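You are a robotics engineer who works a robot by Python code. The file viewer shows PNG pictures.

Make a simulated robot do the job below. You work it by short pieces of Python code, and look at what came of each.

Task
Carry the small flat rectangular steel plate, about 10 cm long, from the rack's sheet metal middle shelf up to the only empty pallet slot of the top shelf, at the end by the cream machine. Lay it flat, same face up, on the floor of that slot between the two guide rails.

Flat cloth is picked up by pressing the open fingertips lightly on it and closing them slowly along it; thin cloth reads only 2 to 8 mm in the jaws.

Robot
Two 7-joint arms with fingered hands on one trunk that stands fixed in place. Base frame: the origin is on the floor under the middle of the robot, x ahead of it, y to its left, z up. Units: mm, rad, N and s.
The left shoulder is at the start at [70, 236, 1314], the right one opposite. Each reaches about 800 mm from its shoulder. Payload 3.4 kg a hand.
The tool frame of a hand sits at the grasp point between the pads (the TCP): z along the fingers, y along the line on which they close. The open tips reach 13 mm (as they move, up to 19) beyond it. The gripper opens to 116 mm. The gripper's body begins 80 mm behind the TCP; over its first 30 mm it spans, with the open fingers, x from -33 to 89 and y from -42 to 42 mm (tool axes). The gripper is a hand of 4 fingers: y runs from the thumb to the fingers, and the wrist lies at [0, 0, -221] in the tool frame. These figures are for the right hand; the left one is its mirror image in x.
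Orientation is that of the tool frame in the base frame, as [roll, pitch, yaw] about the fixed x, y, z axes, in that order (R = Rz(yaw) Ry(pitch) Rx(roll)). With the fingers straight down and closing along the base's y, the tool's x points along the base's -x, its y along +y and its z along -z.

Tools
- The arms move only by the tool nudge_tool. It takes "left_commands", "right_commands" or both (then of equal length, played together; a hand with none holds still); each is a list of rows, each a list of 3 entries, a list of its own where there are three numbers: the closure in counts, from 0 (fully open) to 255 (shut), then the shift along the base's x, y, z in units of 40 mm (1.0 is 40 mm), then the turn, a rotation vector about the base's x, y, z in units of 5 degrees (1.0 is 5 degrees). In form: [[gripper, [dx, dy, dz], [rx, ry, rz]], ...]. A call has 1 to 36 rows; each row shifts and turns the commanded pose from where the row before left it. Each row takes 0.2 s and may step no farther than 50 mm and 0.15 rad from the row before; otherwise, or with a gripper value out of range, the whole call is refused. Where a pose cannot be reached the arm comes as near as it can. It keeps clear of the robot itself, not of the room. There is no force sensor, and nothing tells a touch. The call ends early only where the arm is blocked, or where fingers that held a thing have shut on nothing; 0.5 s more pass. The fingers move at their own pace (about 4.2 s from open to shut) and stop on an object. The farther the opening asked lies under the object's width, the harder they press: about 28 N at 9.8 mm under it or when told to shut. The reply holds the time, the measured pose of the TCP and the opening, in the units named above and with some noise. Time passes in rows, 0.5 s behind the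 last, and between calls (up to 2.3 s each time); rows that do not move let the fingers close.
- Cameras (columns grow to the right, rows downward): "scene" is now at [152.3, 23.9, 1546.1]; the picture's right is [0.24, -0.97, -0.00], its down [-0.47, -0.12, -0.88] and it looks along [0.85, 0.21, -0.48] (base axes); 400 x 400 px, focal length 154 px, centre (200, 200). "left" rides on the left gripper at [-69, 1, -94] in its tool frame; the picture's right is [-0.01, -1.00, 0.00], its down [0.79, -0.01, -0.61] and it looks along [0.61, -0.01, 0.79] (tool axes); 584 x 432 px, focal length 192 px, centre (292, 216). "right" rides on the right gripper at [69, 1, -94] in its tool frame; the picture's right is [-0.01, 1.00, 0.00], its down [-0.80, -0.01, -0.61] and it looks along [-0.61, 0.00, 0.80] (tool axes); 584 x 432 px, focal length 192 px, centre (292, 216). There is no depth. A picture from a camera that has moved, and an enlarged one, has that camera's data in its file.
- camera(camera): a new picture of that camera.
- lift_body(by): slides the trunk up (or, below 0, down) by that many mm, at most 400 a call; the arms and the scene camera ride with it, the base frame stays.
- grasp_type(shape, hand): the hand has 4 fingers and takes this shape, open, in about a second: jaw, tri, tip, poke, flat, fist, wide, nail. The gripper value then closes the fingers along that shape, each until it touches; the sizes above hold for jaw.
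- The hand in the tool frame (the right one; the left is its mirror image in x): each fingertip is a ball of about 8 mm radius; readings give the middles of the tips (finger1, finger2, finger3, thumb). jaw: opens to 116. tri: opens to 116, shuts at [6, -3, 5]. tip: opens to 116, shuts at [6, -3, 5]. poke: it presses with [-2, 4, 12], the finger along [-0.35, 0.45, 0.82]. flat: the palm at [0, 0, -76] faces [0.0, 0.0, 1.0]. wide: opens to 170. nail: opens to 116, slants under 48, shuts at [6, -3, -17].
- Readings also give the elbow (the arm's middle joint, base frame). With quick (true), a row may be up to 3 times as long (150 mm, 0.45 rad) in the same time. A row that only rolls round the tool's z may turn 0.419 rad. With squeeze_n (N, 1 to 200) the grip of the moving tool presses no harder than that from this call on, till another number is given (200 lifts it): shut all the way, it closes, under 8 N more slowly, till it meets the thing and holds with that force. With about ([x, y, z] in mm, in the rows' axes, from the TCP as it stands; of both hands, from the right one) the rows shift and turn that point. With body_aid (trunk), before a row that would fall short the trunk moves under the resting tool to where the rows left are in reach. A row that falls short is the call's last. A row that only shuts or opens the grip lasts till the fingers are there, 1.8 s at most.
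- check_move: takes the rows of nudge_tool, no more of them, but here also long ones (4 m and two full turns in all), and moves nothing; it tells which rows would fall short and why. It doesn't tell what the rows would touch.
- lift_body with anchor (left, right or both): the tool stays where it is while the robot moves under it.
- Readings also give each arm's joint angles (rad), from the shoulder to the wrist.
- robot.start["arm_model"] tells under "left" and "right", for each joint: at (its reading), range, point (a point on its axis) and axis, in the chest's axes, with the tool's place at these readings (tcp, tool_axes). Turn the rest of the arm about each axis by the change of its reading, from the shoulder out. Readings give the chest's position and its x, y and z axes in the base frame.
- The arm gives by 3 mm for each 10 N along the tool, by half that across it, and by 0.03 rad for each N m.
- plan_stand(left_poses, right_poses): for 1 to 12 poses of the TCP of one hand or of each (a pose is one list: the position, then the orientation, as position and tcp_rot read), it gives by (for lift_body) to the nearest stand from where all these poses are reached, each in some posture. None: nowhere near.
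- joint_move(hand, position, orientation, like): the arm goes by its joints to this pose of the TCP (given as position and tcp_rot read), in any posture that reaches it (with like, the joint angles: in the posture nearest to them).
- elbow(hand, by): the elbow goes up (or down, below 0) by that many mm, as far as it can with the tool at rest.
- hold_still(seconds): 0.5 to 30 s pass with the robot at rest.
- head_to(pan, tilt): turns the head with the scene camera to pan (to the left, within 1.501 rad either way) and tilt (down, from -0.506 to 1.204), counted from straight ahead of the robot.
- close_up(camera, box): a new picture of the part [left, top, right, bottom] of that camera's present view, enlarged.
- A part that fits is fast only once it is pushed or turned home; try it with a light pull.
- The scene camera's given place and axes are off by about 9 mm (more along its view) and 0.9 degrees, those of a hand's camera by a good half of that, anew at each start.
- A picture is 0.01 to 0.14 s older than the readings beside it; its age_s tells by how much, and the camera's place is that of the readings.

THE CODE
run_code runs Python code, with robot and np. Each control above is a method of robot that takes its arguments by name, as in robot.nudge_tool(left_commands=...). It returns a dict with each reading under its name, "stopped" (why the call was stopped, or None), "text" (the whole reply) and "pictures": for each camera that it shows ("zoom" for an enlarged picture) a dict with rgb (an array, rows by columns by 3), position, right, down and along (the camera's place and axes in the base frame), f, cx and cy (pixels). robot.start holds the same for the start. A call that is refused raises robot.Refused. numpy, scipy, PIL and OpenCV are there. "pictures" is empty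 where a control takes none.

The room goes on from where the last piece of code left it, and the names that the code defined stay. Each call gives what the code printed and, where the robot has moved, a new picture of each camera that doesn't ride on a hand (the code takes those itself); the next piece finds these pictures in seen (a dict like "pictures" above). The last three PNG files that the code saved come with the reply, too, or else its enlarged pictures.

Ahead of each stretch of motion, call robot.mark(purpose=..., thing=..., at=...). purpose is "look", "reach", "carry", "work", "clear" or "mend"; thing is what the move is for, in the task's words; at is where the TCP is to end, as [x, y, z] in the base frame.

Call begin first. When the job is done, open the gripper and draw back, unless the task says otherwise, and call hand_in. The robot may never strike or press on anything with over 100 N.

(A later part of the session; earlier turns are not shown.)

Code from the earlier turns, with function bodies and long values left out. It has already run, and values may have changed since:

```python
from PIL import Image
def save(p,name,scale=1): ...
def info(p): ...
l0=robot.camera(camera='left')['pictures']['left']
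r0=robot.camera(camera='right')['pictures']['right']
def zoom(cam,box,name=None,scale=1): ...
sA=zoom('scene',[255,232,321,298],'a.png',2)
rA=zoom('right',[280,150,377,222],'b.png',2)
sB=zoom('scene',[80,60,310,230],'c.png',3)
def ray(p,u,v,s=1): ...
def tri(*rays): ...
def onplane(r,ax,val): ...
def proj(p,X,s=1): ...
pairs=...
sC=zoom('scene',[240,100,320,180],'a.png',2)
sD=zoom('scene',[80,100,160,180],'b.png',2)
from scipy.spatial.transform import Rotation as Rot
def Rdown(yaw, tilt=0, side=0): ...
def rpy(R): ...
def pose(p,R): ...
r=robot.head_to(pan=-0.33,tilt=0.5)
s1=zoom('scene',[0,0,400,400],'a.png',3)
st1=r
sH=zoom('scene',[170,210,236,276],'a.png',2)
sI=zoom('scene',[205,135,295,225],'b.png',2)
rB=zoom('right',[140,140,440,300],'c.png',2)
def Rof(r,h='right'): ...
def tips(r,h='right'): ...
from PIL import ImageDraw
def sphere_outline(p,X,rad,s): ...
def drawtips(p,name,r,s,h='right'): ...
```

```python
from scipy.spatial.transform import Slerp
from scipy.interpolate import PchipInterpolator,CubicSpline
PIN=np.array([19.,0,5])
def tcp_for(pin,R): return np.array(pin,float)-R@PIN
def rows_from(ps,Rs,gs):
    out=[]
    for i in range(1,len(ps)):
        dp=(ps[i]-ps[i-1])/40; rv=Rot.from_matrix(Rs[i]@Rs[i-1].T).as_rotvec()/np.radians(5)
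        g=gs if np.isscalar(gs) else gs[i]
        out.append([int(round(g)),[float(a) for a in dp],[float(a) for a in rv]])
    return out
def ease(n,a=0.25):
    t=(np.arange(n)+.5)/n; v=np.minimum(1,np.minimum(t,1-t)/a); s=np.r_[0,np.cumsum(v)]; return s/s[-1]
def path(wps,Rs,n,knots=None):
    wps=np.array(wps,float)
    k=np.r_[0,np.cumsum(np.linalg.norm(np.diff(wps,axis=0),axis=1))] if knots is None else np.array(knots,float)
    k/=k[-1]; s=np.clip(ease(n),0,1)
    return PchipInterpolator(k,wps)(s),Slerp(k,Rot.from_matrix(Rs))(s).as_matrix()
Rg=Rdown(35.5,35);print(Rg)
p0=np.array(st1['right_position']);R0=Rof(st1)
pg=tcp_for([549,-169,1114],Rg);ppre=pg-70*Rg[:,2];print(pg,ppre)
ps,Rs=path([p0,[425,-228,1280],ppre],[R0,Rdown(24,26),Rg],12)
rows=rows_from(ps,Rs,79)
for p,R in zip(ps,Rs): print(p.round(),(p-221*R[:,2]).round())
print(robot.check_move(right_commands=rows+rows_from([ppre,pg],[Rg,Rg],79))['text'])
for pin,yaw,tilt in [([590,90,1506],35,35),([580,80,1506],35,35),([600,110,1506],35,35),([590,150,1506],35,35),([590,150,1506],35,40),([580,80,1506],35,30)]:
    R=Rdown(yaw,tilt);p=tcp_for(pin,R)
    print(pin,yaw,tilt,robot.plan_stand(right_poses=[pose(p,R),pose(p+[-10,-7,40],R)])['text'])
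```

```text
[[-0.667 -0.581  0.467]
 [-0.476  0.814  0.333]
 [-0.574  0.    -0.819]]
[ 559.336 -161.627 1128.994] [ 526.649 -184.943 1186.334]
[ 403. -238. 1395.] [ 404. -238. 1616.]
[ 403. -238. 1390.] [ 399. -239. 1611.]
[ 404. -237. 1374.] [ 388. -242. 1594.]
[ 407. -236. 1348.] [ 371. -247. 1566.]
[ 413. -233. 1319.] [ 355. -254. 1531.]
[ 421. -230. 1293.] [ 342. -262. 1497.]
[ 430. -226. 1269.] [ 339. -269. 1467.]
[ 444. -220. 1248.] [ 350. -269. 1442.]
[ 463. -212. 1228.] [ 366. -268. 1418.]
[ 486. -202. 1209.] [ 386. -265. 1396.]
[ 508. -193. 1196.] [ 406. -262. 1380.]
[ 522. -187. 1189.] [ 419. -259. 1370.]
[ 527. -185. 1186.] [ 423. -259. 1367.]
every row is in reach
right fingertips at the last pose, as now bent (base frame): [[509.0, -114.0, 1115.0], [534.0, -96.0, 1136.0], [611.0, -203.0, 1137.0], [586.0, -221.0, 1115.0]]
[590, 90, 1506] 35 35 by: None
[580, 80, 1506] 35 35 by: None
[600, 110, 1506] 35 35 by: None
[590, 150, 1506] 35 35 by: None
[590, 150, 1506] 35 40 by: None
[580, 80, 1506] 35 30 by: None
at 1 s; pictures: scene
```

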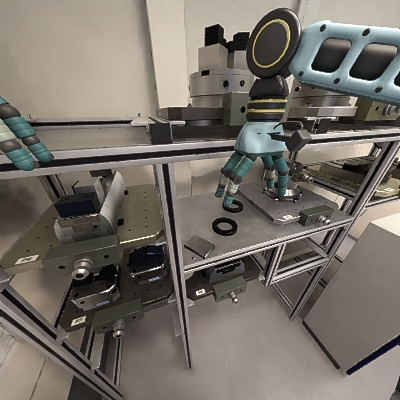

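```python
AM=robot.start['arm_model']
def fk(q,h='right',lift=0):
    m=AM[h];R=np.eye(3);t=np.zeros(3);pts=[]
    for i in range(7):
        a=np.array(m['axis'][i]);a=a/np.linalg.norm(a);c=np.array(m['point'][i])
        pts.append(R@c+t)
        Ri=Rot.from_rotvec(a*(q[i]-m['at'][i])).as_matrix()
        t=R@(c-Ri@c)+t;R=R@Ri
    C=np.array(robot.start['chest axes']).T;c0=np.array(robot.start['chest position'])+[0,0,lift]
    return C@(R@np.array(m['tcp'])+t)+c0,C@R@np.array(m['tool_axes']).T,np.array(pts)@C.T+c0
q=np.array(st1['right_joint angles']);print(fk(q))
for e in (0.035,0.2,0.4,0.6,0.8,1.0):
    qq=q.copy();qq[3]=e;pts=fk(qq)[2];print(e,np.linalg.norm(pts[5]-pts[1]))
import time
for tilt in (30,35,40,45,50,60):
  for pin in ([555,40,1506],[570,60,1506],[590,90,1506]):
    R=Rdown(35,tilt);p=tcp_for(pin,R);w=p-221*R[:,2]
    t0=time.time()
    print(tilt,pin,round(np.linalg.norm(w-[69,-236,1433])),robot.plan_stand(right_poses=[pose(p,R)])['text'],robot.plan_stand(right_poses=[pose(p+[0,0,25],R)])['text'],round(time.time()-t0,1))
```

```text
(array([ 399.212, -236.468, 1395.837]), array([[-1.   ,  0.   ,  0.001],
       [ 0.   ,  1.   ,  0.002],
       [-0.001,  0.002, -1.   ]]), array([[  69.201, -169.2  , 1313.081],
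       [  69.201, -236.1  , 1313.048],
       [  89.711, -289.312, 1372.009],
       [ 159.592, -396.794, 1517.066],
       [ 241.115, -358.289, 1563.229],
       [ 398.979, -236.818, 1617.239],
       [ 399.038, -236.806, 1562.238]]))
0.035 577.8978223419622
0.2 579.8343805421877
0.4 576.9085720532115
0.6 568.2341119491555
0.8 553.8984009163448
1.0 534.0459888349139
30 [555, 40, 1506] 540 by: 100.0 by: None 0.2
30 [570, 60, 1506] 560 by: None by: None 0.1
30 [590, 90, 1506] 588 by: None by: None 0.1
35 [555, 40, 1506] 520 by: 100.0 by: 100.0 0.2
35 [570, 60, 1506] 540 by: 100.0 by: None 0.1
35 [590, 90, 1506] 568 by: None by: None 0.1
40 [555, 40, 1506] 501 by: 100.0 by: 100.0 0.1
40 [570, 60, 1506] 520 by: 100.0 by: 100.0 0.1
40 [590, 90, 1506] 549 by: None by: None 0.1
45 [555, 40, 1506] 481 by: 100.0 by: 100.0 0.1
45 [570, 60, 1506] 501 by: 100.0 by: 100.0 0.1
45 [590, 90, 1506] 529 by: 100.0 by: 100.0 0.1
50 [555, 40, 1506] 462 by: 100.0 by: 100.0 0.2
50 [570, 60, 1506] 482 by: 100.0 by: 100.0 0.1
50 [590, 90, 1506] 510 by: 100.0 by: 100.0 0.1
60 [555, 40, 1506] 425 by: 100.0 by: 100.0 0.1
60 [570, 60, 1506] 445 by: 100.0 by: 100.0 0.1
60 [590, 90, 1506] 474 by: 100.0 by: 100.0 0.1
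at 1 s; pictures: scene
```

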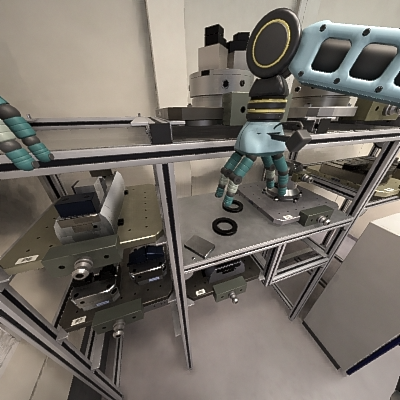

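```python
Rg=Rdown(35.5,45)
pg=tcp_for([548,-170,1114],Rg);ppre=pg+np.array([-33,-24,55.])
ps,Rs=path([p0,[425,-228,1280],ppre],[R0,Rdown(22,30),Rg],13)
rows=rows_from(ps,Rs,79)
c=robot.check_move(right_commands=rows+rows_from([ppre,pg],[Rg,Rg],79))['text'];print(c)
if 'every row' in c:
    robot.mark(purpose='reach',thing='steel plate',at=[float(a) for a in pg])
    st2=robot.nudge_tool(right_commands=rows);print(st2['text'])
    cmd_p,cmd_R=ppre.copy(),Rg.copy()
    r2=robot.camera(camera='right')['pictures']['right'];save(r2,'a.png',2);print(info(r2))
    s2=zoom('scene',[150,170,270,290],'b.png',2)
```

```text
every row is in reach
right fingertips at the last pose, as now bent (base frame): [[508.0, -115.0, 1115.0], [529.0, -99.0, 1142.0], [606.0, -207.0, 1142.0], [584.0, -222.0, 1115.0]]
t: 5.1
left_position: [393.4, 153.0, 1500.5]
left_tcp_rot: [-3.142, -0.002, -3.141]
left_opening: 115.9
left_shape: jaw
left_fingertips: [[-18.6, 65.4, 4.8], [19.4, 66.2, 5.2], [19.4, -65.4, 5.0], [-18.6, -64.8, 4.9]]
left_joint angles: [2.887, 0.236, -2.395, 1.066, -0.382, 2.011, -1.028]
left_elbow: [156.3, 281.4, 1569.6]
right_position: [519.4, -185.1, 1187.2]
right_tcp_rot: [3.141, 0.784, -2.526]
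right_opening: 81.1
right_shape: jaw
right_fingertips: [[19.4, 48.6, 4.4], [-19.3, 48.6, 5.3], [-18.7, -48.0, 5.0], [18.8, -47.9, 4.8]]
right_joint angles: [-0.642, 2.018, 0.644, 2.159, 1.573, -0.581, -1.194]
right_elbow: [168.3, -475.1, 1407.6]
right joints allow a turn about the tool's z of: [4.189, -1.745]
trunk travel left (down, up): [-820.0, 120.0]
chest position: [2.0, -1.0, 1313.0]
chest axes: [[1.0, 0.0, -0.0021], [0.0, 1.0, 0.0008], [0.0021, -0.0008, 1.0]]
head pan, tilt: [-0.33, 0.499]
{'position': array([ 425.5, -252.9, 1204.4]), 'right': array([-0.574,  0.819,  0.007]), 'down': array([0.114, 0.072, 0.991]), 'along': array([ 0.811,  0.569, -0.134]), 'f': 192.5, 'cx': 292.0, 'cy': 216.0, 'age_s': 0.038, 'rgb': (432, 584, 3)}
b.png {'position': array([ 149.9,  -34.3, 1546.3]), 'right': array([-0.324, -0.946,  0.   ]), 'down': array([-0.455,  0.156, -0.877]), 'along': array([ 0.83 , -0.284, -0.481]), 'f': 513.2, 'cx': 166.7, 'cy': 100.0, 'age_s': 0.017, 'rgb': (400, 400, 3)}
at 5 s; pictures: scene, a.png, b.png
```

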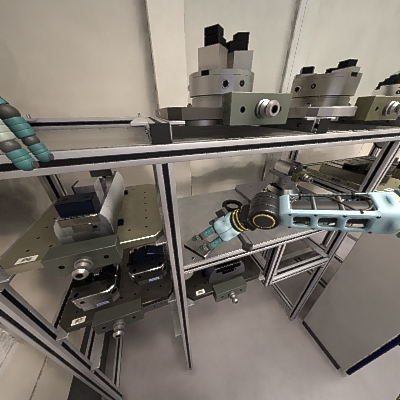

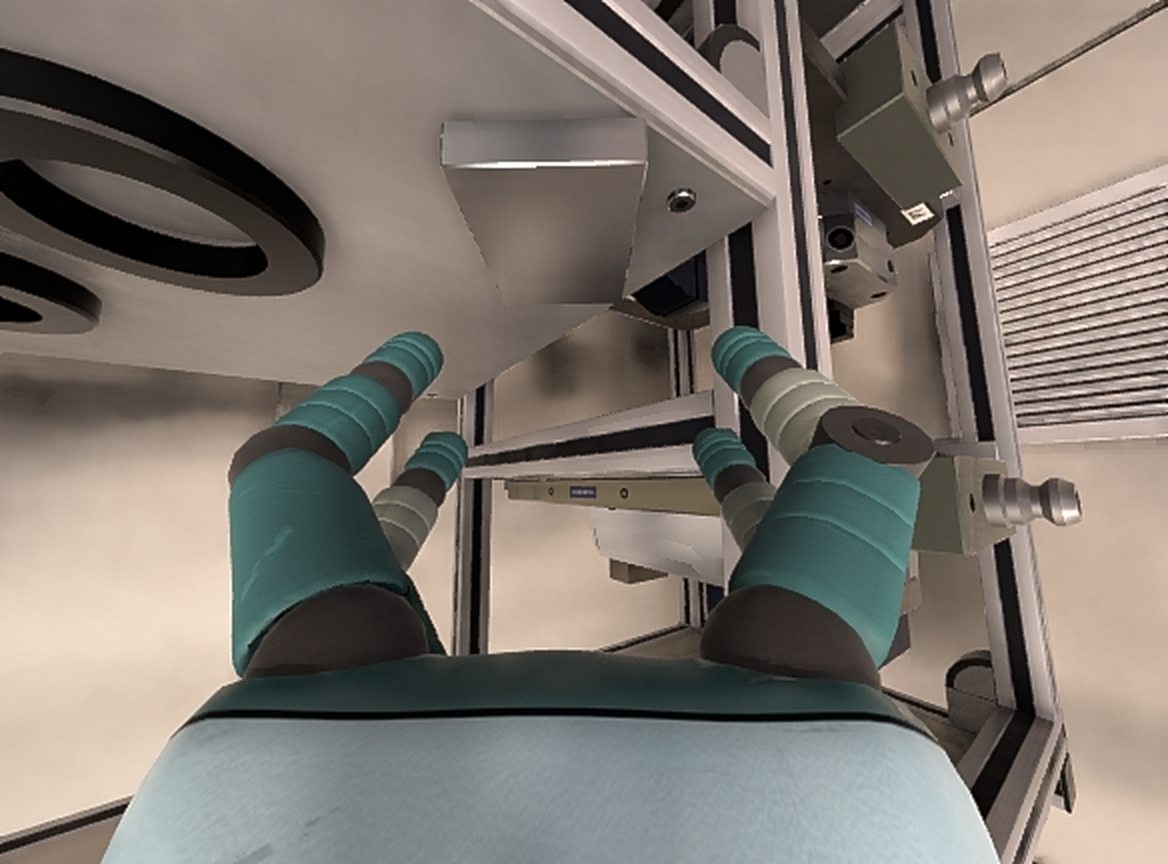

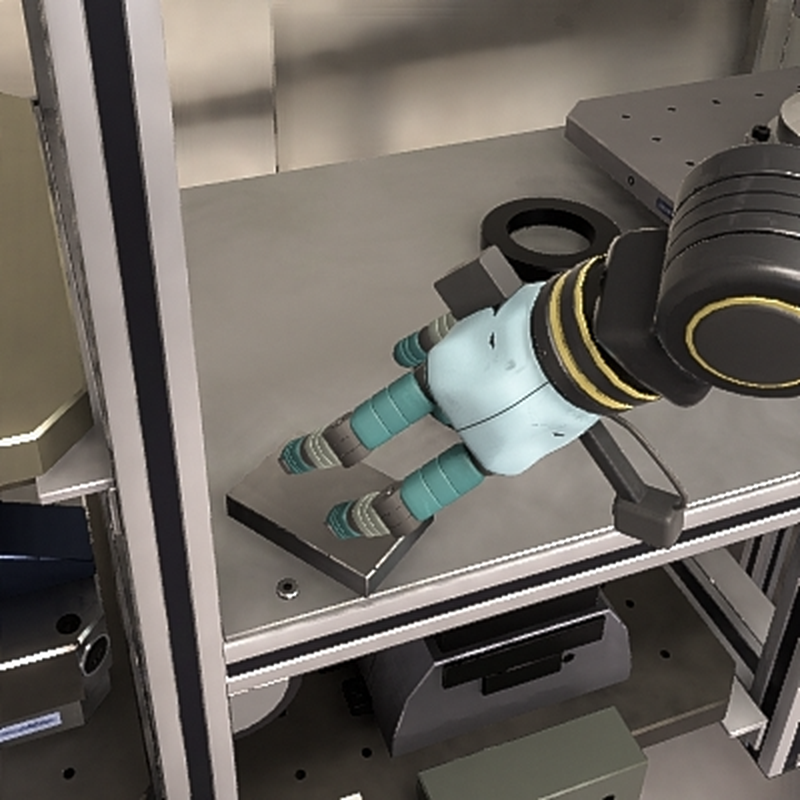

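```python
rC=zoom('right',[210,45,392,180],'a.png',2)
rD=zoom('right',[170,150,280,250],'b.png',2)
rE=zoom('right',[320,150,430,250],'c.png',2)
```

```text
a.png {'position': array([ 425.5, -252.9, 1204.4]), 'right': array([-0.574,  0.819,  0.007]), 'down': array([0.114, 0.072, 0.991]), 'along': array([ 0.811,  0.569, -0.134]), 'f': 616.1, 'cx': 263.2, 'cy': 547.2, 'age_s': 0.038, 'rgb': (432, 584, 3)}
b.png {'position': array([ 425.5, -252.9, 1204.4]), 'right': array([-0.574,  0.819,  0.007]), 'down': array([0.114, 0.072, 0.991]), 'along': array([ 0.811,  0.569, -0.134]), 'f': 831.8, 'cx': 581.4, 'cy': 285.1, 'age_s': 0.038, 'rgb': (432, 584, 3)}
c.png {'position': array([ 425.5, -252.9, 1204.4]), 'right': array([-0.574,  0.819,  0.007]), 'down': array([0.114, 0.072, 0.991]), 'along': array([ 0.811,  0.569, -0.134]), 'f': 831.8, 'cx': -66.6, 'cy': 285.1, 'age_s': 0.038, 'rgb': (432, 584, 3)}
at 5 s; pictures: a.png, b.png, c.png
```

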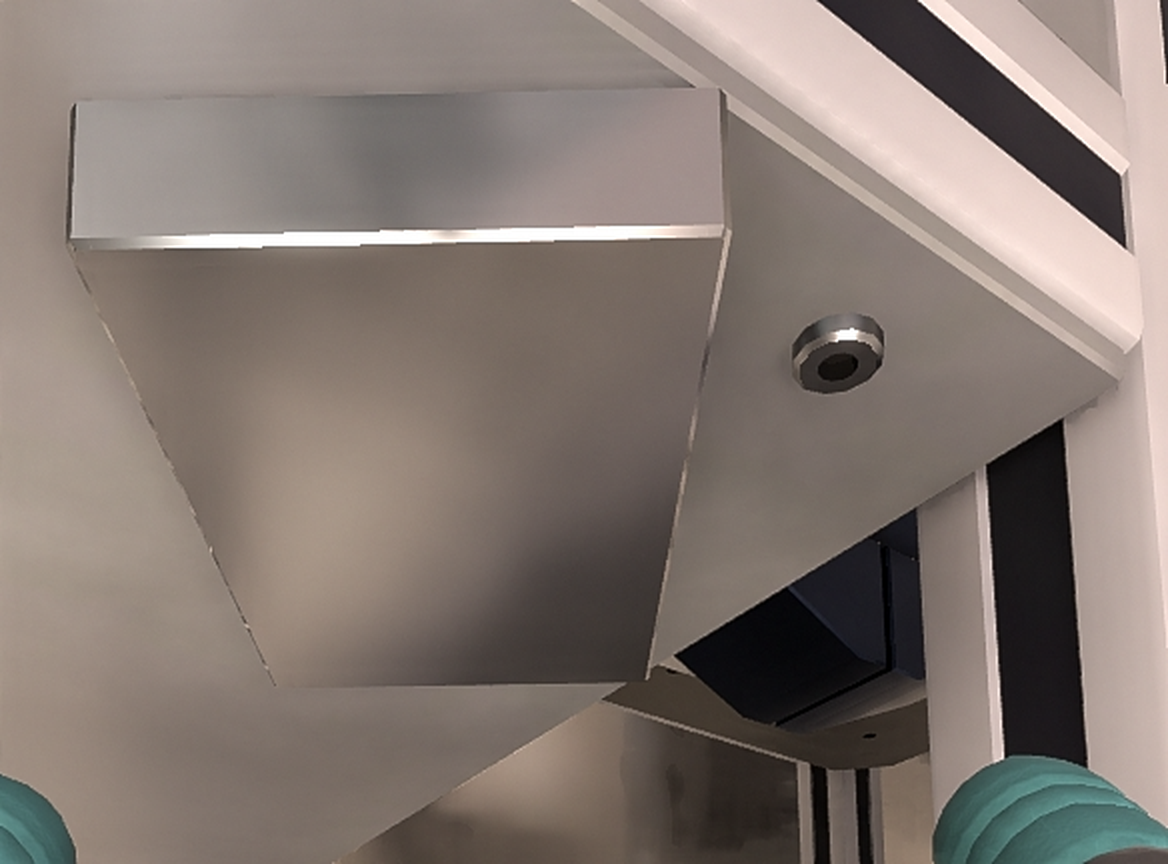

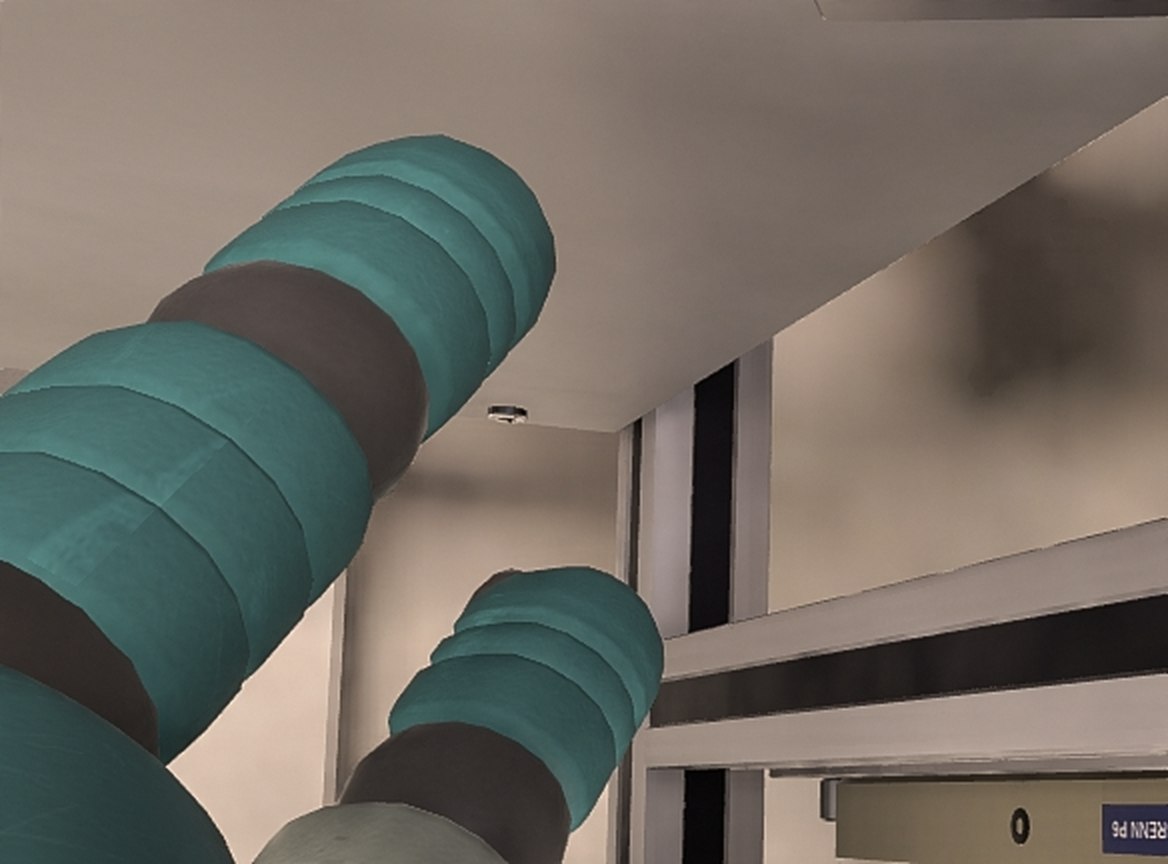

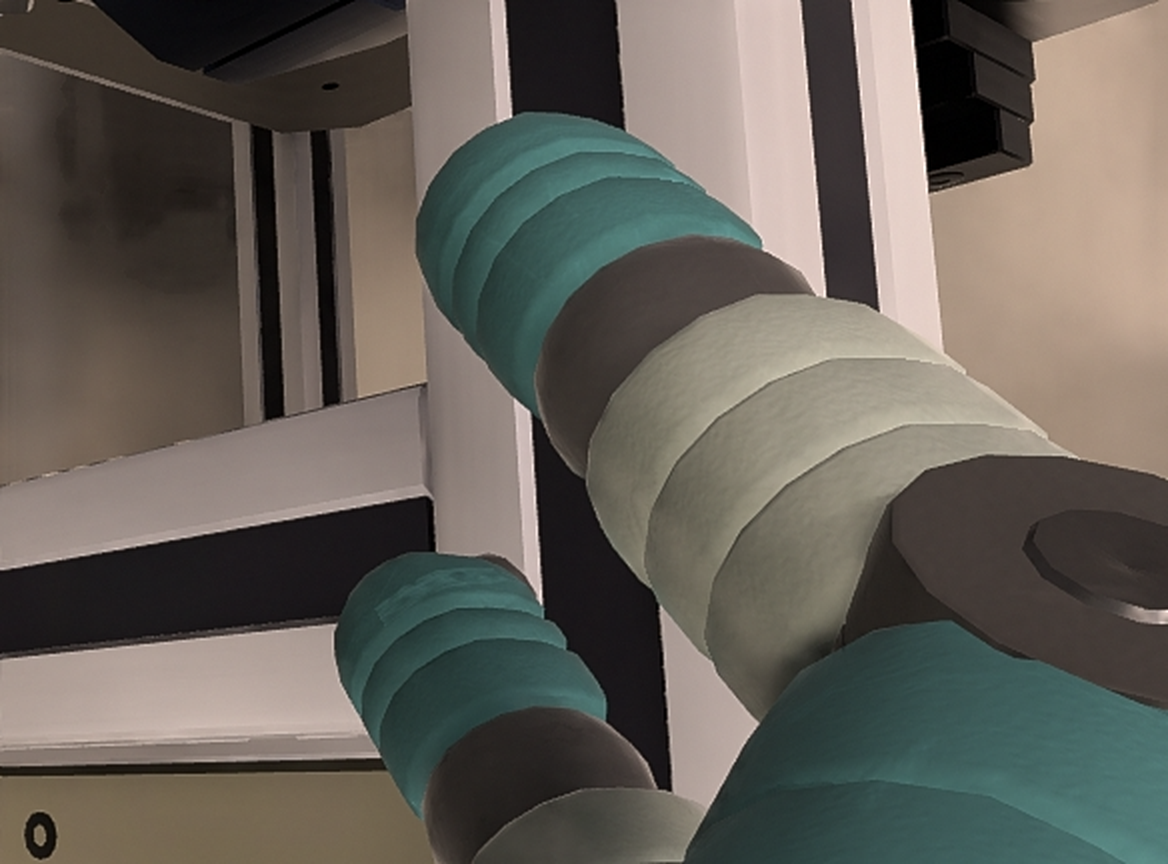

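```python
from scipy.optimize import least_squares
def corr(p,e):
    B=np.array([p['right'],p['down'],p['along']],float).T
    B2=B@Rot.from_rotvec(e[3:]).as_matrix()
    q=dict(p);q['position']=np.array(p['position'])+B@e[:3];q['right'],q['down'],q['along']=B2.T
    return q
def boxpts(b):
    cx,cy,z0,yaw,L,W,T=b;u=np.array([np.cos(yaw),np.sin(yaw),0]);v=np.array([-np.sin(yaw),np.cos(yaw),0]);c=np.array([cx,cy,z0])
    d={}
    for n,(a,bb) in {'near':(-1,1),'right':(-1,-1),'far':(1,-1),'left':(1,1)}.items():
        d[n+'b']=c+a*u*L/2+bb*v*W/2;d[n]=d[n+'b']+[0,0,T]
    return d
obs=[]
for k,(a,b) in pairs.items():
    if k!='left': obs.append(('s',sA,2,k,a))
    obs.append(('r',rA,2,k,b))
for k,a in {'near':(426,563),'right':(549,425),'far':(298,293),'left':(170,414),'nearb':(426,601),'rightb':(547,461),'leftb':(172,451),'screw':(282,581),'shelfcorner':(168,674)}.items(): obs.append(('s',sH,2,k,a))
for k,a in {'near':(729,234),'right':(69,246),'far':(274,686),'left':(649,681),'nearb':(726,87),'rightb':(72,102),'screw':(838,367),'shelfcorner':(1119,381)}.items(): obs.append(('r',rC,2,k,a))
obs+=[('r',rD,2,'screw2',(508,418)),('r',rB,2,'screw2',(716,680)),('r',rD,2,'corner2',(617,432)),('r',rB,2,'corner2',(757,688))]
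free={'screw':[511,-134,1104],'shelfcorner':[495,-96,1100],'screw2':[880,-134,1104],'corner2':[900,-96,1100]}
fn=list(free)
def tipsnom(r):
    t=np.array(r['right_fingertips']);y=np.abs(t[:,1]).mean()
    t=np.array([[19,y,5],[-19,y,5],[-19,-y,5],[19,-y,5]])*.6+.4*t
    return t
def tipsw(pos,R,r): return pos+tipsnom(r)@R.T
T2=tipsw(np.array(st2['right_position']),Rof(st2),st2);T1=tipsw(np.array([403.35,-237.65,1395.15]),Rdown(-0.15),st1)
sil=[('r',rD,2,T2[3],[(440,135),(490,157),(530,197),(555,250),(545,305)]),('r',rD,2,T2[2],[(580,567),(625,584),(655,620),(664,660)]),
('r',rE,2,T2[0],[(530,113),(480,132),(440,170),(416,235),(428,290)]),('r',rE,2,T2[1],[(420,552),(380,567),(345,602),(335,645)]),
('s',sI,2,T1[0],[(200,637),(222,626),(178,633)]),('s',sI,2,T1[1],[(128,558),(150,549),(107,555)]),('s',sI,2,T1[2],[(578,479),(605,466),(553,468)]),('s',sI,2,T1[3],[(685,542),(715,528),(655,527)])]
def res(x,verbose=False):
    E={'s':x[:6],'r':x[6:12]};d=boxpts(x[12:19]);
    for i,n in enumerate(fn): d[n]=x[19+3*i:22+3*i]
    out=list(x[:3]/[6,6,10])+list(x[3:6]/0.012)+list(x[6:9]/[3.5,3.5,6])+list(x[9:12]/0.007)
    for c,p,s,k,a in obs:
        q=corr(p,E[c]);e=(proj(q,d[k],s)-a)/s/p['f']
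        D=np.linalg.norm(d[k]-q['position']);sg=np.hypot(0.0012,0.3/D)
        if verbose: print(c,k,(e*D).round(1))
        out+=list(e/sg)
    for c,p,s,X,pts in sil:
        q=corr(p,E[c]);ee=[]
        for a in pts:
            o,dd=ray(q,*a,s);ee.append(np.linalg.norm(np.cross(X-o,dd))-8)
        if verbose: print(c,np.round(ee,1))
        out+=list(np.array(ee)/0.8)
    return np.array(out)
x0=np.r_[np.zeros(12),547,-171,1105,0.62,95,62,14,np.concatenate([free[n] for n in fn])]
sol=least_squares(res,x0,x_scale='jac');x=sol.x;res(x,True)
sd=np.sqrt(np.diag(np.linalg.inv(sol.jac.T@sol.jac)))
print('scene',x[:6],'right',x[6:12]);print('box',x[12:19],np.degrees(x[15]),sd[12:19]);print(x[19:].reshape(-1,3))
```

```text
s near [ 0.1 -0. ]
r near [ 0.1 -0.3]
s right [ 0.6 -0.3]
r right [-0.7  0.3]
s far [1.  0.1]
r far [-0.5  0.3]
r left [0.2 0.2]
s nearb [-0.5  0.7]
r nearb [-0.1 -0.3]
s rightb [-1.2  0.5]
r rightb [-0.2 -0.5]
s screw [ 0.2 -0.1]
r screw [-0.  0.]
s shelfcorner [ 0.6 -1.8]
r shelfcorner [0.2 0.2]
s near [-0.1  0.7]
s right [-0.2 -0.3]
s far [0.8 0.7]
s left [-0.4 -0.1]
s nearb [-0.3  0.7]
s rightb [-0.2 -0. ]
s leftb [-0.1 -0.2]
s screw [-0.3  0.1]
s shelfcorner [-0.1 -0.3]
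r near [-0.  -0.2]
r right [-0.2  0. ]
r far [0.6 0.2]
r left [-0.3  0. ]
r nearb [-0.3  0.2]
r rightb [0.2 0.2]
r screw [ 0. -0.]
r shelfcorner [ 0.3 -0.5]
r screw2 [ 0.1 -0. ]
r screw2 [-0.1  0. ]
r corner2 [ 0.7 -0.1]
r corner2 [-1.1  0.4]
r [-0.1 -0.3 -0.3  0.1  0.1]
r [0.2 0.3 0.2 0.1]
r [-0.4 -0.1  0.1  0.4  0.5]
r [0.3 0.3 0.4 0.1]
s [-0.1 -0.6  0.3]
s [0.1 0.1 0.7]
s [ 0.1  0.3 -0.2]
s [-0.1 -0.  -0.4]
scene [ 5.167 -2.286  7.928 -0.02  -0.013  0.002] right [ 5.001  2.007 -4.358 -0.009 -0.012  0.005]
box [ 559.773 -169.118 1089.187    0.612   98.862   66.997   16.225] 35.09052786402101 [0.834 0.597 0.635 0.003 0.48  0.317 0.274]
[[ 519.023 -131.889 1091.637]
 [ 502.038  -93.573 1087.952]
 [ 953.01  -132.627 1092.947]
 [ 972.914  -92.759 1089.302]]
at 5 s; pictures: none, as the robot has not moved
```

```python
Rg=Rdown(35.1,45);uu=np.array([np.cos(np.radians(35.1)),np.sin(np.radians(35.1)),0])
pin=np.array([x[12],x[13],x[14]+9.5])+uu*1.0
pg=tcp_for(pin,Rg);pm=pg-uu*6+[0,0,18]
ps,Rs=path([cmd_p,pm],[cmd_R,Rg],5)
robot.mark(purpose='reach',thing='steel plate',at=[float(a) for a in pg])
st3=robot.nudge_tool(right_commands=rows_from(ps,Rs,79));cmd_p,cmd_R=pm.copy(),Rg.copy()
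def show(r): print({k:v for k,v in r.items() if k.startswith('right') or k in('stopped','t','chest position')})
show(st3);print(pm)
r3=robot.camera(camera='right')['pictures']['right'];save(r3,'a.png',2)
rF=zoom('right',[170,60,413,240],'b.png',2)
sJ=zoom('scene',[170,210,236,276],'c.png',2)
d=boxpts(x[12:19])
for k in d: print(k,proj(corr(rF,x[6:12]),d[k],2))
for i,k in enumerate(fn): print(k,proj(corr(rF,x[6:12]),x[19+3*i:22+3*i],2))
drawtips(corr(sJ,x[:6]),'c.png',st3,2)
```

```text
{'stopped': None, 't': 6.7, 'right_position': [561.7, -164.0, 1134.6], 'right_tcp_rot': [-3.137, 0.786, -2.529], 'right_opening': 81.1, 'right_shape': 'jaw', 'right_fingertips': [[19.4, 48.6, 4.4], [-19.3, 48.6, 5.3], [-18.7, -48.0, 5.0], [18.8, -47.9, 4.8]], 'right_joint angles': [-0.876, 2.225, 0.679, 2.002, 1.396, -0.401, -1.0], 'right_elbow': [223.3, -440.7, 1416.3], "right joints allow a turn about the tool's z of": [4.014, -2.269], 'chest position': [2.2, -0.8, 1313.4]}
[ 563.781 -166.301 1133.658]
b.png {'position': array([ 466.1, -230.2, 1153. ]), 'right': array([-0.566,  0.824,  0.003]), 'down': array([0.111, 0.072, 0.991]), 'along': array([ 0.817,  0.562, -0.132]), 'f': 462.1, 'cx': 293.2, 'cy': 374.4, 'age_s': 0.042, 'rgb': (432, 584, 3)}
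c.png {'position': array([ 150.2,  -34.1, 1546.7]), 'right': array([-0.324, -0.946,  0.   ]), 'down': array([-0.455,  0.156, -0.877]), 'along': array([ 0.829, -0.284, -0.481]), 'f': 933.1, 'cx': 181.8, 'cy': -60.6, 'age_s': 0.021, 'rgb': (400, 400, 3)}
nearb [909.478  19.068]
near [919.937 207.001]
rightb [76.727 41.506]
right [ 64.196 226.226]
farb [377.93  507.373]
far [376.099 591.574]
leftb [737.056 501.801]
left [739.434 586.674]
screw [981.236 318.629]
shelfcorner [1280.344  322.448]
screw2 [200.878 741.134]
corner2 [270.782 743.535]
at 7 s; pictures: scene, a.png, b.png, c.png
```

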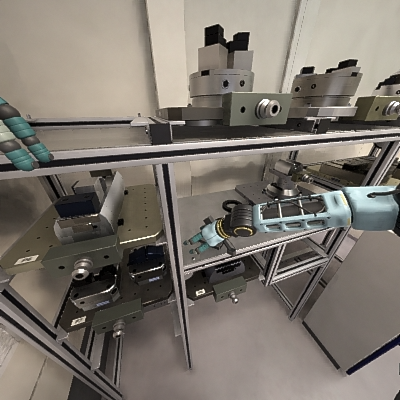

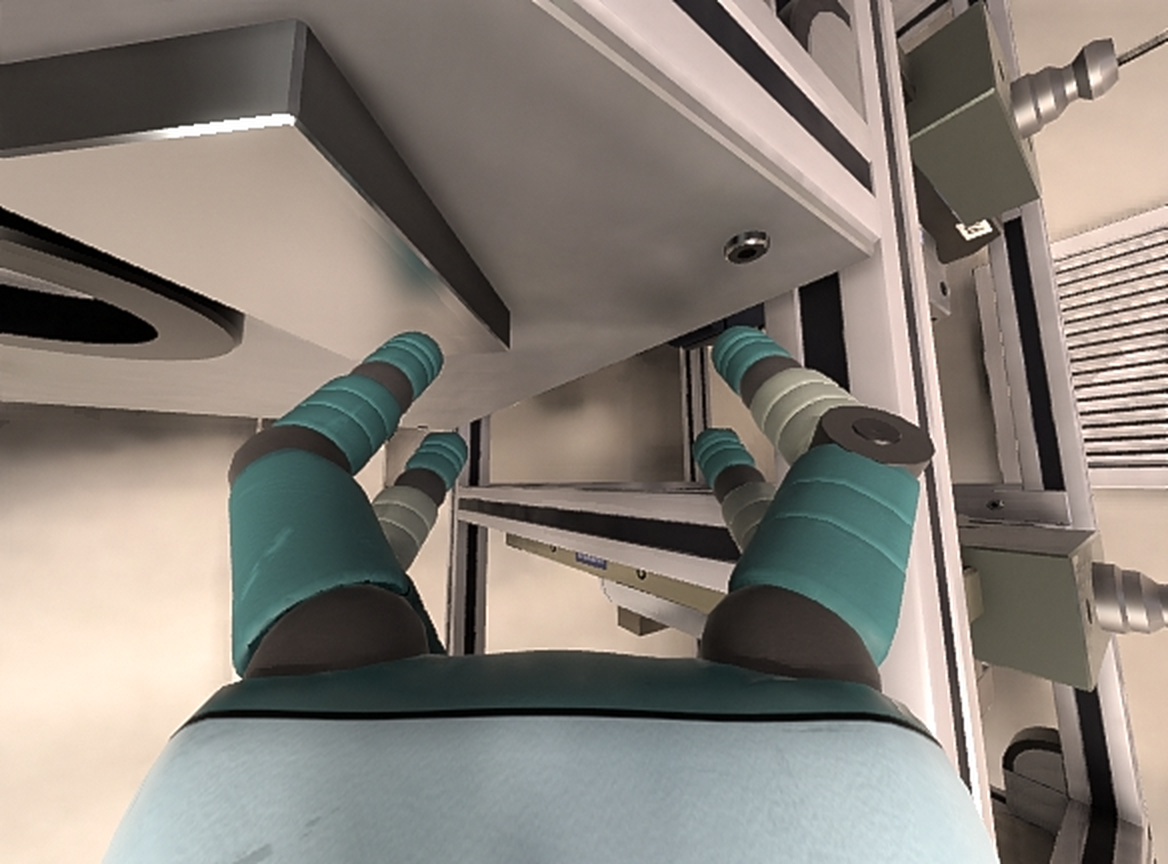

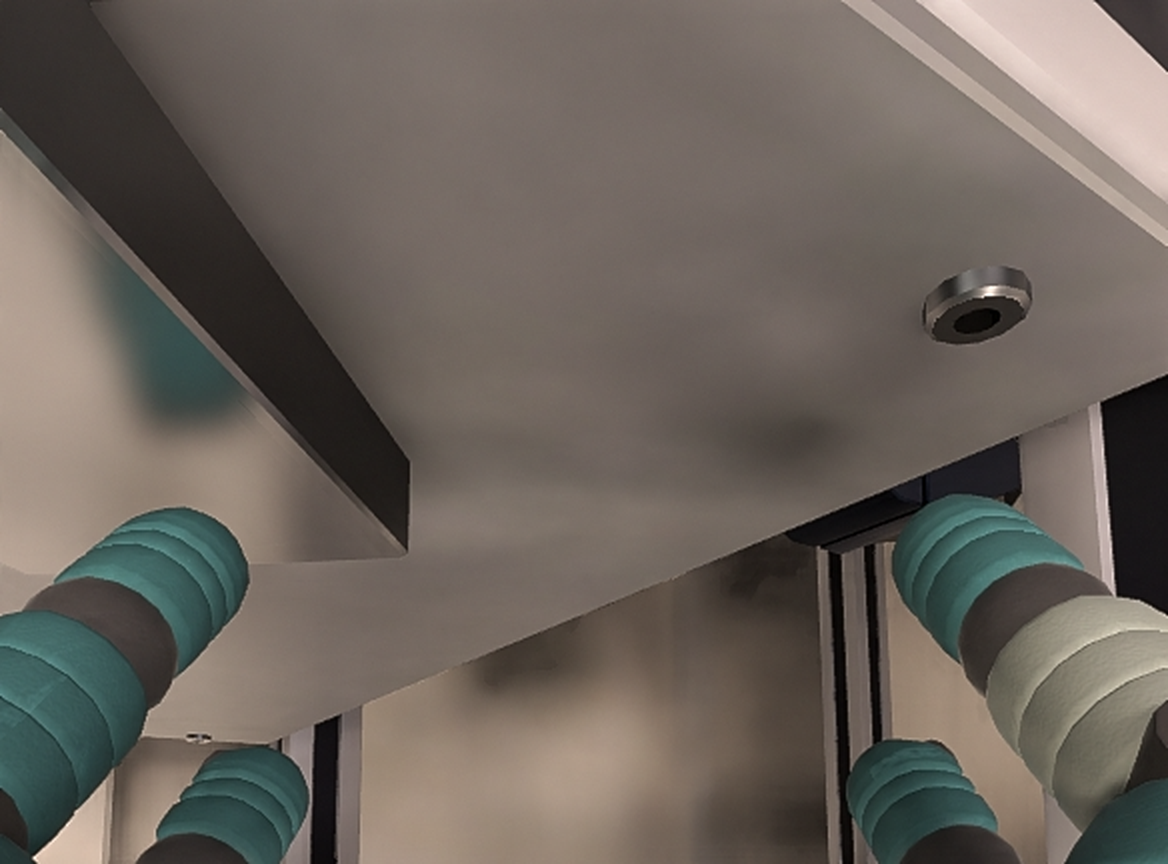

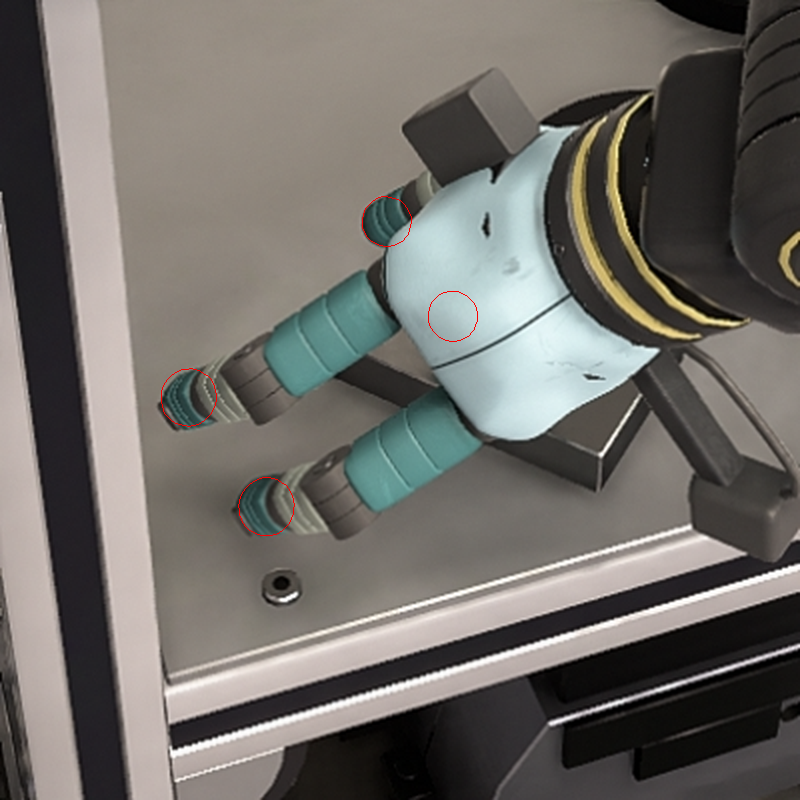

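```python
rG=zoom('right',[0,0,292,216],'a.png',2)
sK=zoom('scene',[180,180,280,280],'b.png',2.5)
r3b=robot.camera(camera='right')['pictures']['right'];print(np.abs(r3b['rgb'].astype(float)-r3['rgb']).mean())
Er,Es=x[6:12].copy(),x[:6].copy();z0,T=x[14],x[18]
for n,p,a,z in [('nearb',corr(r3,Er),(303,18),z0),('near',corr(r3,Er),(295,120),z0+T),('left',corr(rF,Er),(407,555),z0+T),('leftb',corr(rF,Er),(409,460),z0),('near',corr(sJ,Es),(600,455),z0+T),('nearb',corr(sJ,Es),(597,492),z0)]:
    print(n,onplane(ray(p,*a,2),2,z))
# ring before, from sH (top face inner edge)
for a in [(568,172),(660,118),(763,185),(670,242)]: print('ring inner',onplane(ray(corr(sH,Es),*a,2),2,z0+15))
```

```text
a.png {'position': array([ 466.1, -230.2, 1153. ]), 'right': array([-0.566,  0.824,  0.003]), 'down': array([0.111, 0.072, 0.991]), 'along': array([ 0.817,  0.562, -0.132]), 'f': 385.1, 'cx': 584.0, 'cy': 432.0, 'age_s': 0.042, 'rgb': (432, 584, 3)}
b.png {'position': array([ 150.2,  -34.1, 1546.7]), 'right': array([-0.324, -0.946,  0.   ]), 'down': array([-0.455,  0.156, -0.877]), 'along': array([ 0.829, -0.284, -0.481]), 'f': 615.8, 'cx': 80.0, 'cy': 80.0, 'age_s': 0.021, 'rgb': (400, 400, 3)}
3.2926073904955184
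nearb [ 521.944 -235.158 1089.187]
near [ 522.13  -234.981 1105.412]
left [ 597.329 -171.368 1105.412]
leftb [ 597.216 -171.357 1089.187]
near [ 522.286 -235.222 1105.412]
nearb [ 522.358 -235.207 1089.187]
ring inner [ 652.138 -281.448 1104.187]
ring inner [ 670.876 -328.299 1104.187]
ring inner [ 622.098 -346.106 1104.187]
ring inner [ 604.729 -299.767 1104.187]
at 7 s; pictures: a.png, b.png
```

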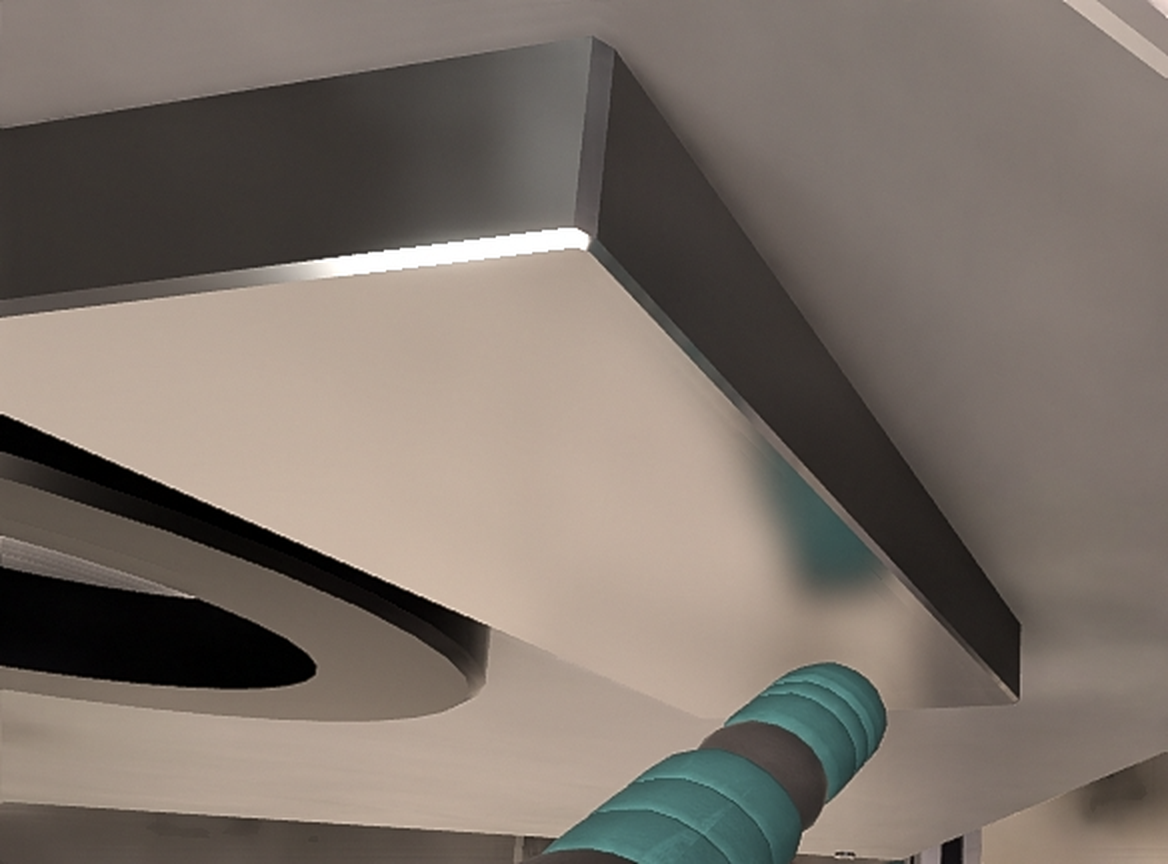

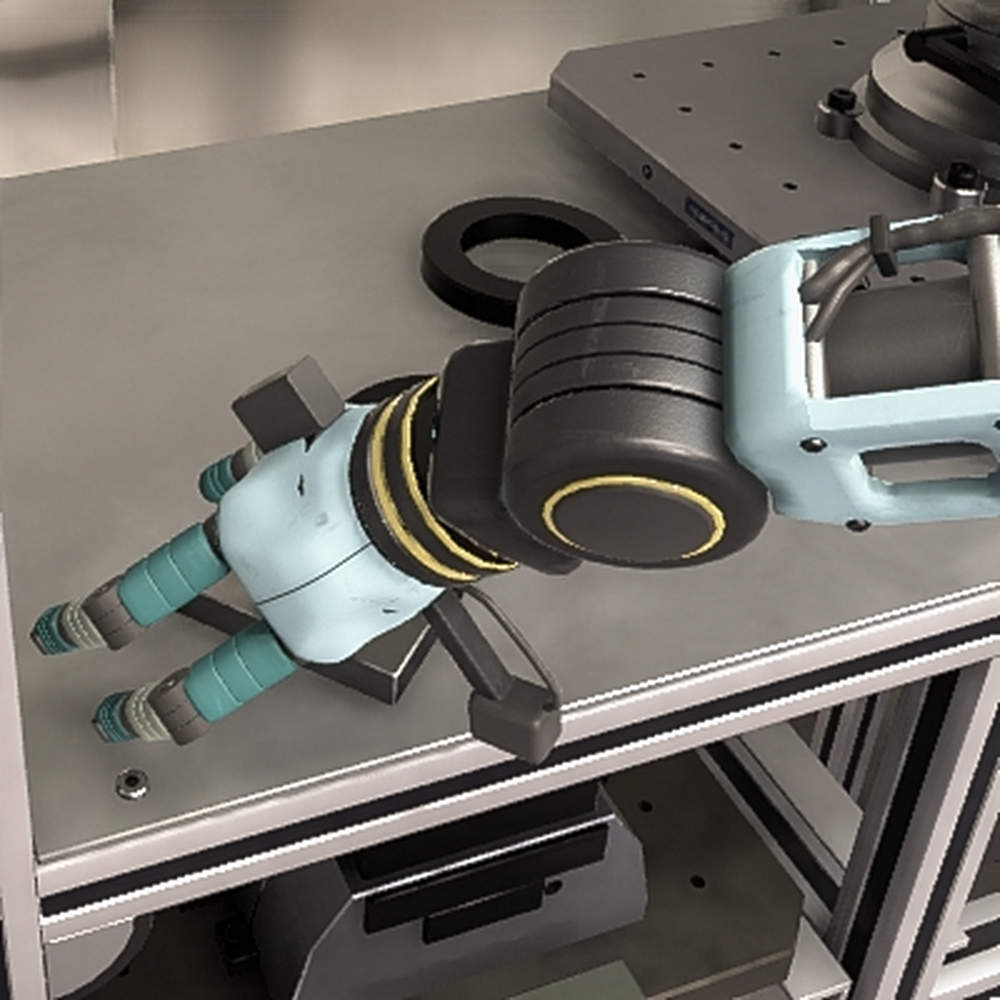

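```python
# ring: cylinder fit from earlier and present pictures
def ringres(v,data,verbose=False):
    cx,cy,Ri,Ro,H=v;out=[]
    for p,s,kind,pts in data:
        ee=[]
        for a in pts:
            rr=ray(p,*a,s)
            if kind=='sil':
                o,d=rr;d2=d[:2]/np.linalg.norm(d[:2]);w=np.array([cx,cy])-o[:2];ee.append(abs(w[0]*d2[1]-w[1]*d2[0])-Ro)
            else:
                X=onplane(rr,2,z0+(H if kind[1]=='t' else 0));ee.append((np.hypot(X[0]-cx,X[1]-cy)-(Ri if kind[0]=='i' else Ro))*max(abs(rr[1][2]),0.3))
        if verbose: print(kind,np.round(ee,1))
        out+=ee
    return out
A=corr(sH,Es);B=corr(rB,Er);C=corr(r2,Er);D=corr(rG,Er)
old=[(A,2,'it',[(568,172),(670,242),(763,185)]),(A,2,'ib',[(660,153)]),(A,2,'ot',[(650,88),(560,108)]),(A,2,'ob',[(680,318),(560,278)]),(A,2,'sil',[(509,195)]),
(B,2,'ot',[(492,482),(420,450),(550,455)]),(B,2,'ob',[(480,336)]),(B,2,'sil',[(398,405),(569,408)]),(B,2,'it',[(490,448)]),(B,2,'ib',[(482,377)]),(C,2,'sil',[(325,250)]),(C,2,'ot',[(250,296)])]
new=[(D,2,'sil',[(488,660)]),(D,2,'ot',[(340,721),(100,703)]),(D,2,'it',[(316,667),(200,688)])]
so=least_squares(ringres,[637,-314,36,57,14],args=(old,));print(so.x);ringres(so.x,old+new,True);ring=so.x
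nr=np.mean([onplane(ray(D,605,37,2),2,z0),onplane(ray(D,590,238,2),2,z0+T)],0);lf=np.mean([onplane(ray(D,1021,624,2),2,z0),onplane(ray(D,1019,702,2),2,z0+T)],0)
yaw2=np.arctan2(*(lf-nr)[1::-1]);u2=np.array([np.cos(yaw2),np.sin(yaw2),0]);v2=np.array([-u2[1],u2[0],0])
c2=(nr+lf)/2-v2*33.5;c2[2]=z0;print(nr,lf,np.degrees(yaw2),c2)
for a in [(2,414),(250,521),(485,622)]:
    X=onplane(ray(D,*a,2),2,z0+T);print((X-c2)@u2,(X-c2)@v2)
rc=np.r_[ring[:2],z0];print('ring in plate frame',(rc-c2)@u2,(rc-c2)@v2)
```

```text
[ 637.281 -312.972   30.557   56.258   11.993]
it [2.8 0.7 4.1]
ib [2.4]
ot [2.4 1.1]
ob [ 0.7 -1. ]
sil [0.1]
ot [-0.2 -2.5 -2.5]
ob [1.4]
sil [-1.1  0.3]
it [-4.6]
ib [-3.3]
sil [0.7]
ot [2.5]
sil [0.3]
ot [3.9 5.8]
it [2.2 6.1]
[ 522.011 -235.089 1097.299] [ 597.21  -171.247 1097.299] 40.330309597029164 [ 581.291 -228.706 1089.187]
-40.11118666237653 -34.09180363358684
-22.652033619616883 -33.931409986150854
4.024776124290418 -33.555466081149596
ring in plate frame -11.854306290693211 -100.47452279852291
at 7 s; pictures: none, as the robot has not moved
```

```python
old[8]=(B,2,'ib',[(490,448)]);old[9]=(B,2,'it',[(482,377)])
so=least_squares(ringres,[637,-314,36,57,14],args=(old+new,));print(so.x);ringres(so.x,old+new,True);ring=so.x
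rc=np.r_[ring[:2],z0];ra,rb=(rc-c2)@u2,(rc-c2)@v2;print(ra,rb)
for a in (-45,-40,-10,0,5,10,15,20,25,30):
    print(a,'clearance of a tip that touches the side',round(np.hypot(a-ra,-41.5-rb)-ring[3]-8,1))
for tilt in (45,):
  for yaw in (40.3-90,40.3+90):
    R=Rdown(yaw,tilt);p=tcp_for(c2+[0,0,9.5],R)
    print(yaw,'wrist',p-221*R[:,2],'palm',p-90*R[:,2],'cam',p+R@[80,0,-105],robot.plan_stand(right_poses=[pose(p,R)])['text'])
```

```text
[ 635.077 -311.661   35.789   54.894   16.484]
it [-0.7 -0.9  0.4]
ib [0.7]
ot [1.1 0.3]
ob [-0.1 -1.5]
sil [1.1]
ot [-0.6 -2.1 -2.7]
ob [0.6]
sil [0.5 0.5]
ib [0.7]
it [-0.1]
sil [0.8]
ot [-0.1]
sil [0.7]
ot [-0.1  0.4]
it [-0.4  0. ]
-12.685761078496194 -98.04848505958775
-45 clearance of a tip that touches the side 2.2
-40 clearance of a tip that touches the side -0.1
-10 clearance of a tip that touches the side -6.3
0 clearance of a tip that touches the side -4.9
5 clearance of a tip that touches the side -3.6
10 clearance of a tip that touches the side -2.0
15 clearance of a tip that touches the side 0.1
20 clearance of a tip that touches the side 2.4
25 clearance of a tip that touches the side 5.1
30 clearance of a tip that touches the side 8.0
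-49.7 wrist [ 486.62  -117.073 1271.928] palm [ 546.533 -187.72  1179.297] cam [ 503.084 -136.487 1133.335] by: 0.0
130.3 wrist [ 675.963 -340.338 1271.928] palm [ 616.05  -269.691 1179.297] cam [ 659.498 -320.924 1133.335] by: None
at 7 s; pictures: scene
```

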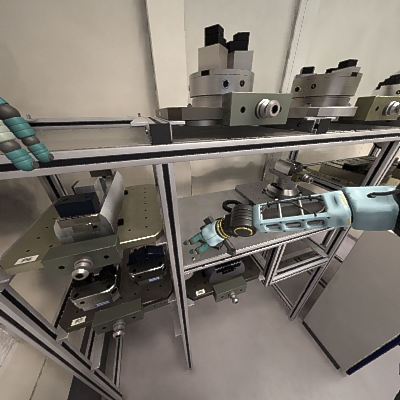

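```python
def camB(p):
    B=np.array([p['right'],p['down'],p['along']],float).T;U,_,V=np.linalg.svd(B);return U@V
# tool pose from the hand camera's stated pose (same reference as the fit)
Rct=Rot.from_matrix([camB(r2).T@Rof(st2),camB(r3).T@Rof(st3),camB(r0).T@Rof(robot.start),camB(rB).T@Rof(st1)]).mean().as_matrix()
tct=camB(r2).T@(np.array(st2['right_position'])-r2['position'])
def tool_now(p=None):
    p=p or robot.camera(camera='right')['pictures']['right']
    return p['position']+camB(p)@tct,camB(p)@Rct
pn,Rn=tool_now();print(pn,Rot.from_matrix(Rn).as_euler('xyz'))
R2=Rdown(np.degrees(yaw2),45)
def ringdist(X):
    rr=np.hypot(*(X[:2]-ring[:2]));return np.hypot(max(rr-56,0,36-rr),max(X[2]-z0-16.5,0))
def thumbclear(pin,R,op):
    p=tcp_for(pin,R);a=np.array([19,-(op/2+8),5]);b=np.array([19,-65,-38])
    return min(ringdist(p+R@(a+(b-a)*t))-8-2*t for t in np.linspace(0,1,30))
for al in (32,36,39,42):
    print(al,[round(thumbclear(c2+u2*al+[0,0,h],R2,op),1) for h in (11,13) for op in (75,81)])
for sh in (20,25,30): print(sh,thumbclear(c2+v2*sh+[0,0,9.5],R2,79))
print('thumb now in plate frame',[(pn+Rn@[19,-48,5]-c2)@w for w in (u2,v2,[0,0,1])])
```

```text
[ 560.664 -163.262 1136.062] [-3.138  0.788 -2.531]
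32 [np.float64(-4.0), np.float64(-5.1), np.float64(-2.5), np.float64(-3.7)]
36 [np.float64(-2.5), np.float64(-3.5), np.float64(-1.0), np.float64(-2.0)]
39 [np.float64(-1.3), np.float64(-2.2), np.float64(0.3), np.float64(-0.7)]
42 [np.float64(-0.0), np.float64(-0.8), np.float64(1.5), np.float64(0.7)]
20 0.36749801306717866
25 4.556044601532093
30 8.807005316652386
thumb now in plate frame [np.float64(12.214905032702962), np.float64(16.360461045804822), np.float64(30.004271434600923)]
at 7 s; pictures: none, as the robot has not moved
```

```python
def go(p,R,n,g,via=(),viaR=None,**kw):
    pn,Rn=tool_now()
    ps,Rs=path([pn,*via,p],[Rn,*(viaR if viaR is not None else [R]*len(via)),R],n)
    r=robot.nudge_tool(right_commands=rows_from(ps,Rs,g),**kw);show(r);return r
pinA=c2+u2*41+v2*2+[0,0,12.5];pA=tcp_for(pinA,R2)
robot.mark(purpose='reach',thing='steel plate',at=[float(a) for a in pA])
st4=go(pA+[0,0,17],R2,5,93)
r4=robot.camera(camera='right')['pictures']['right'];save(r4,'a.png',2)
pn,Rn=tool_now(r4)
for t in st4['right_fingertips']: print(np.round([(pn+Rn@t-c2)@w for w in (u2,v2,[0,0,1])],1))
rH=zoom('right',[170,70,413,250],'b.png',2)
def drawbox(p,name,b,s=2):
    im=Image.open(name).convert('RGB');dr=ImageDraw.Draw(im);d=boxpts(b)
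    for k in d:
        a=proj(p,d[k],s);dr.ellipse([a[0]-4,a[1]-4,a[0]+4,a[1]+4],outline=(255,0,0))
    dr.line([tuple(proj(p,d[k],s)) for k in ('near','right','far','left','near')],fill=(255,255,0))
    im.save(name)
b2=np.r_[c2,yaw2,98.8,67,16.2];drawbox(corr(r4,Er),'a.png',b2)
```

```text
{'stopped': None, 't': 8.4, 'right_position': [619.8, -195.6, 1133.1], 'right_tcp_rot': [3.14, 0.784, -2.434], 'right_opening': 75.2, 'right_shape': 'jaw', 'right_fingertips': [[19.2, 44.8, 4.6], [-19.2, 45.2, 5.6], [-18.7, -45.0, 5.0], [18.6, -45.4, 3.9]], 'right_joint angles': [-1.058, 2.251, 0.815, 1.66, 2.063, -0.445, -1.824], 'right_elbow': [243.7, -433.5, 1390.4], "right joints allow a turn about the tool's z of": [5.411, -1.222], 'chest position': [2.4, -0.8, 1313.4]}
[39.1 45.9 29.4]
[67.  46.4 55.7]
[ 66.5 -43.8  55.7]
[ 39.3 -44.3  30.2]
b.png {'position': array([ 531. , -271.7, 1152.8]), 'right': array([-0.645,  0.764,  0.007]), 'down': array([0.109, 0.083, 0.991]), 'along': array([ 0.756,  0.64 , -0.137]), 'f': 462.1, 'cx': 293.2, 'cy': 350.4, 'age_s': 0.029, 'rgb': (432, 584, 3)}
at 8 s; pictures: scene, b.png, a.png
```

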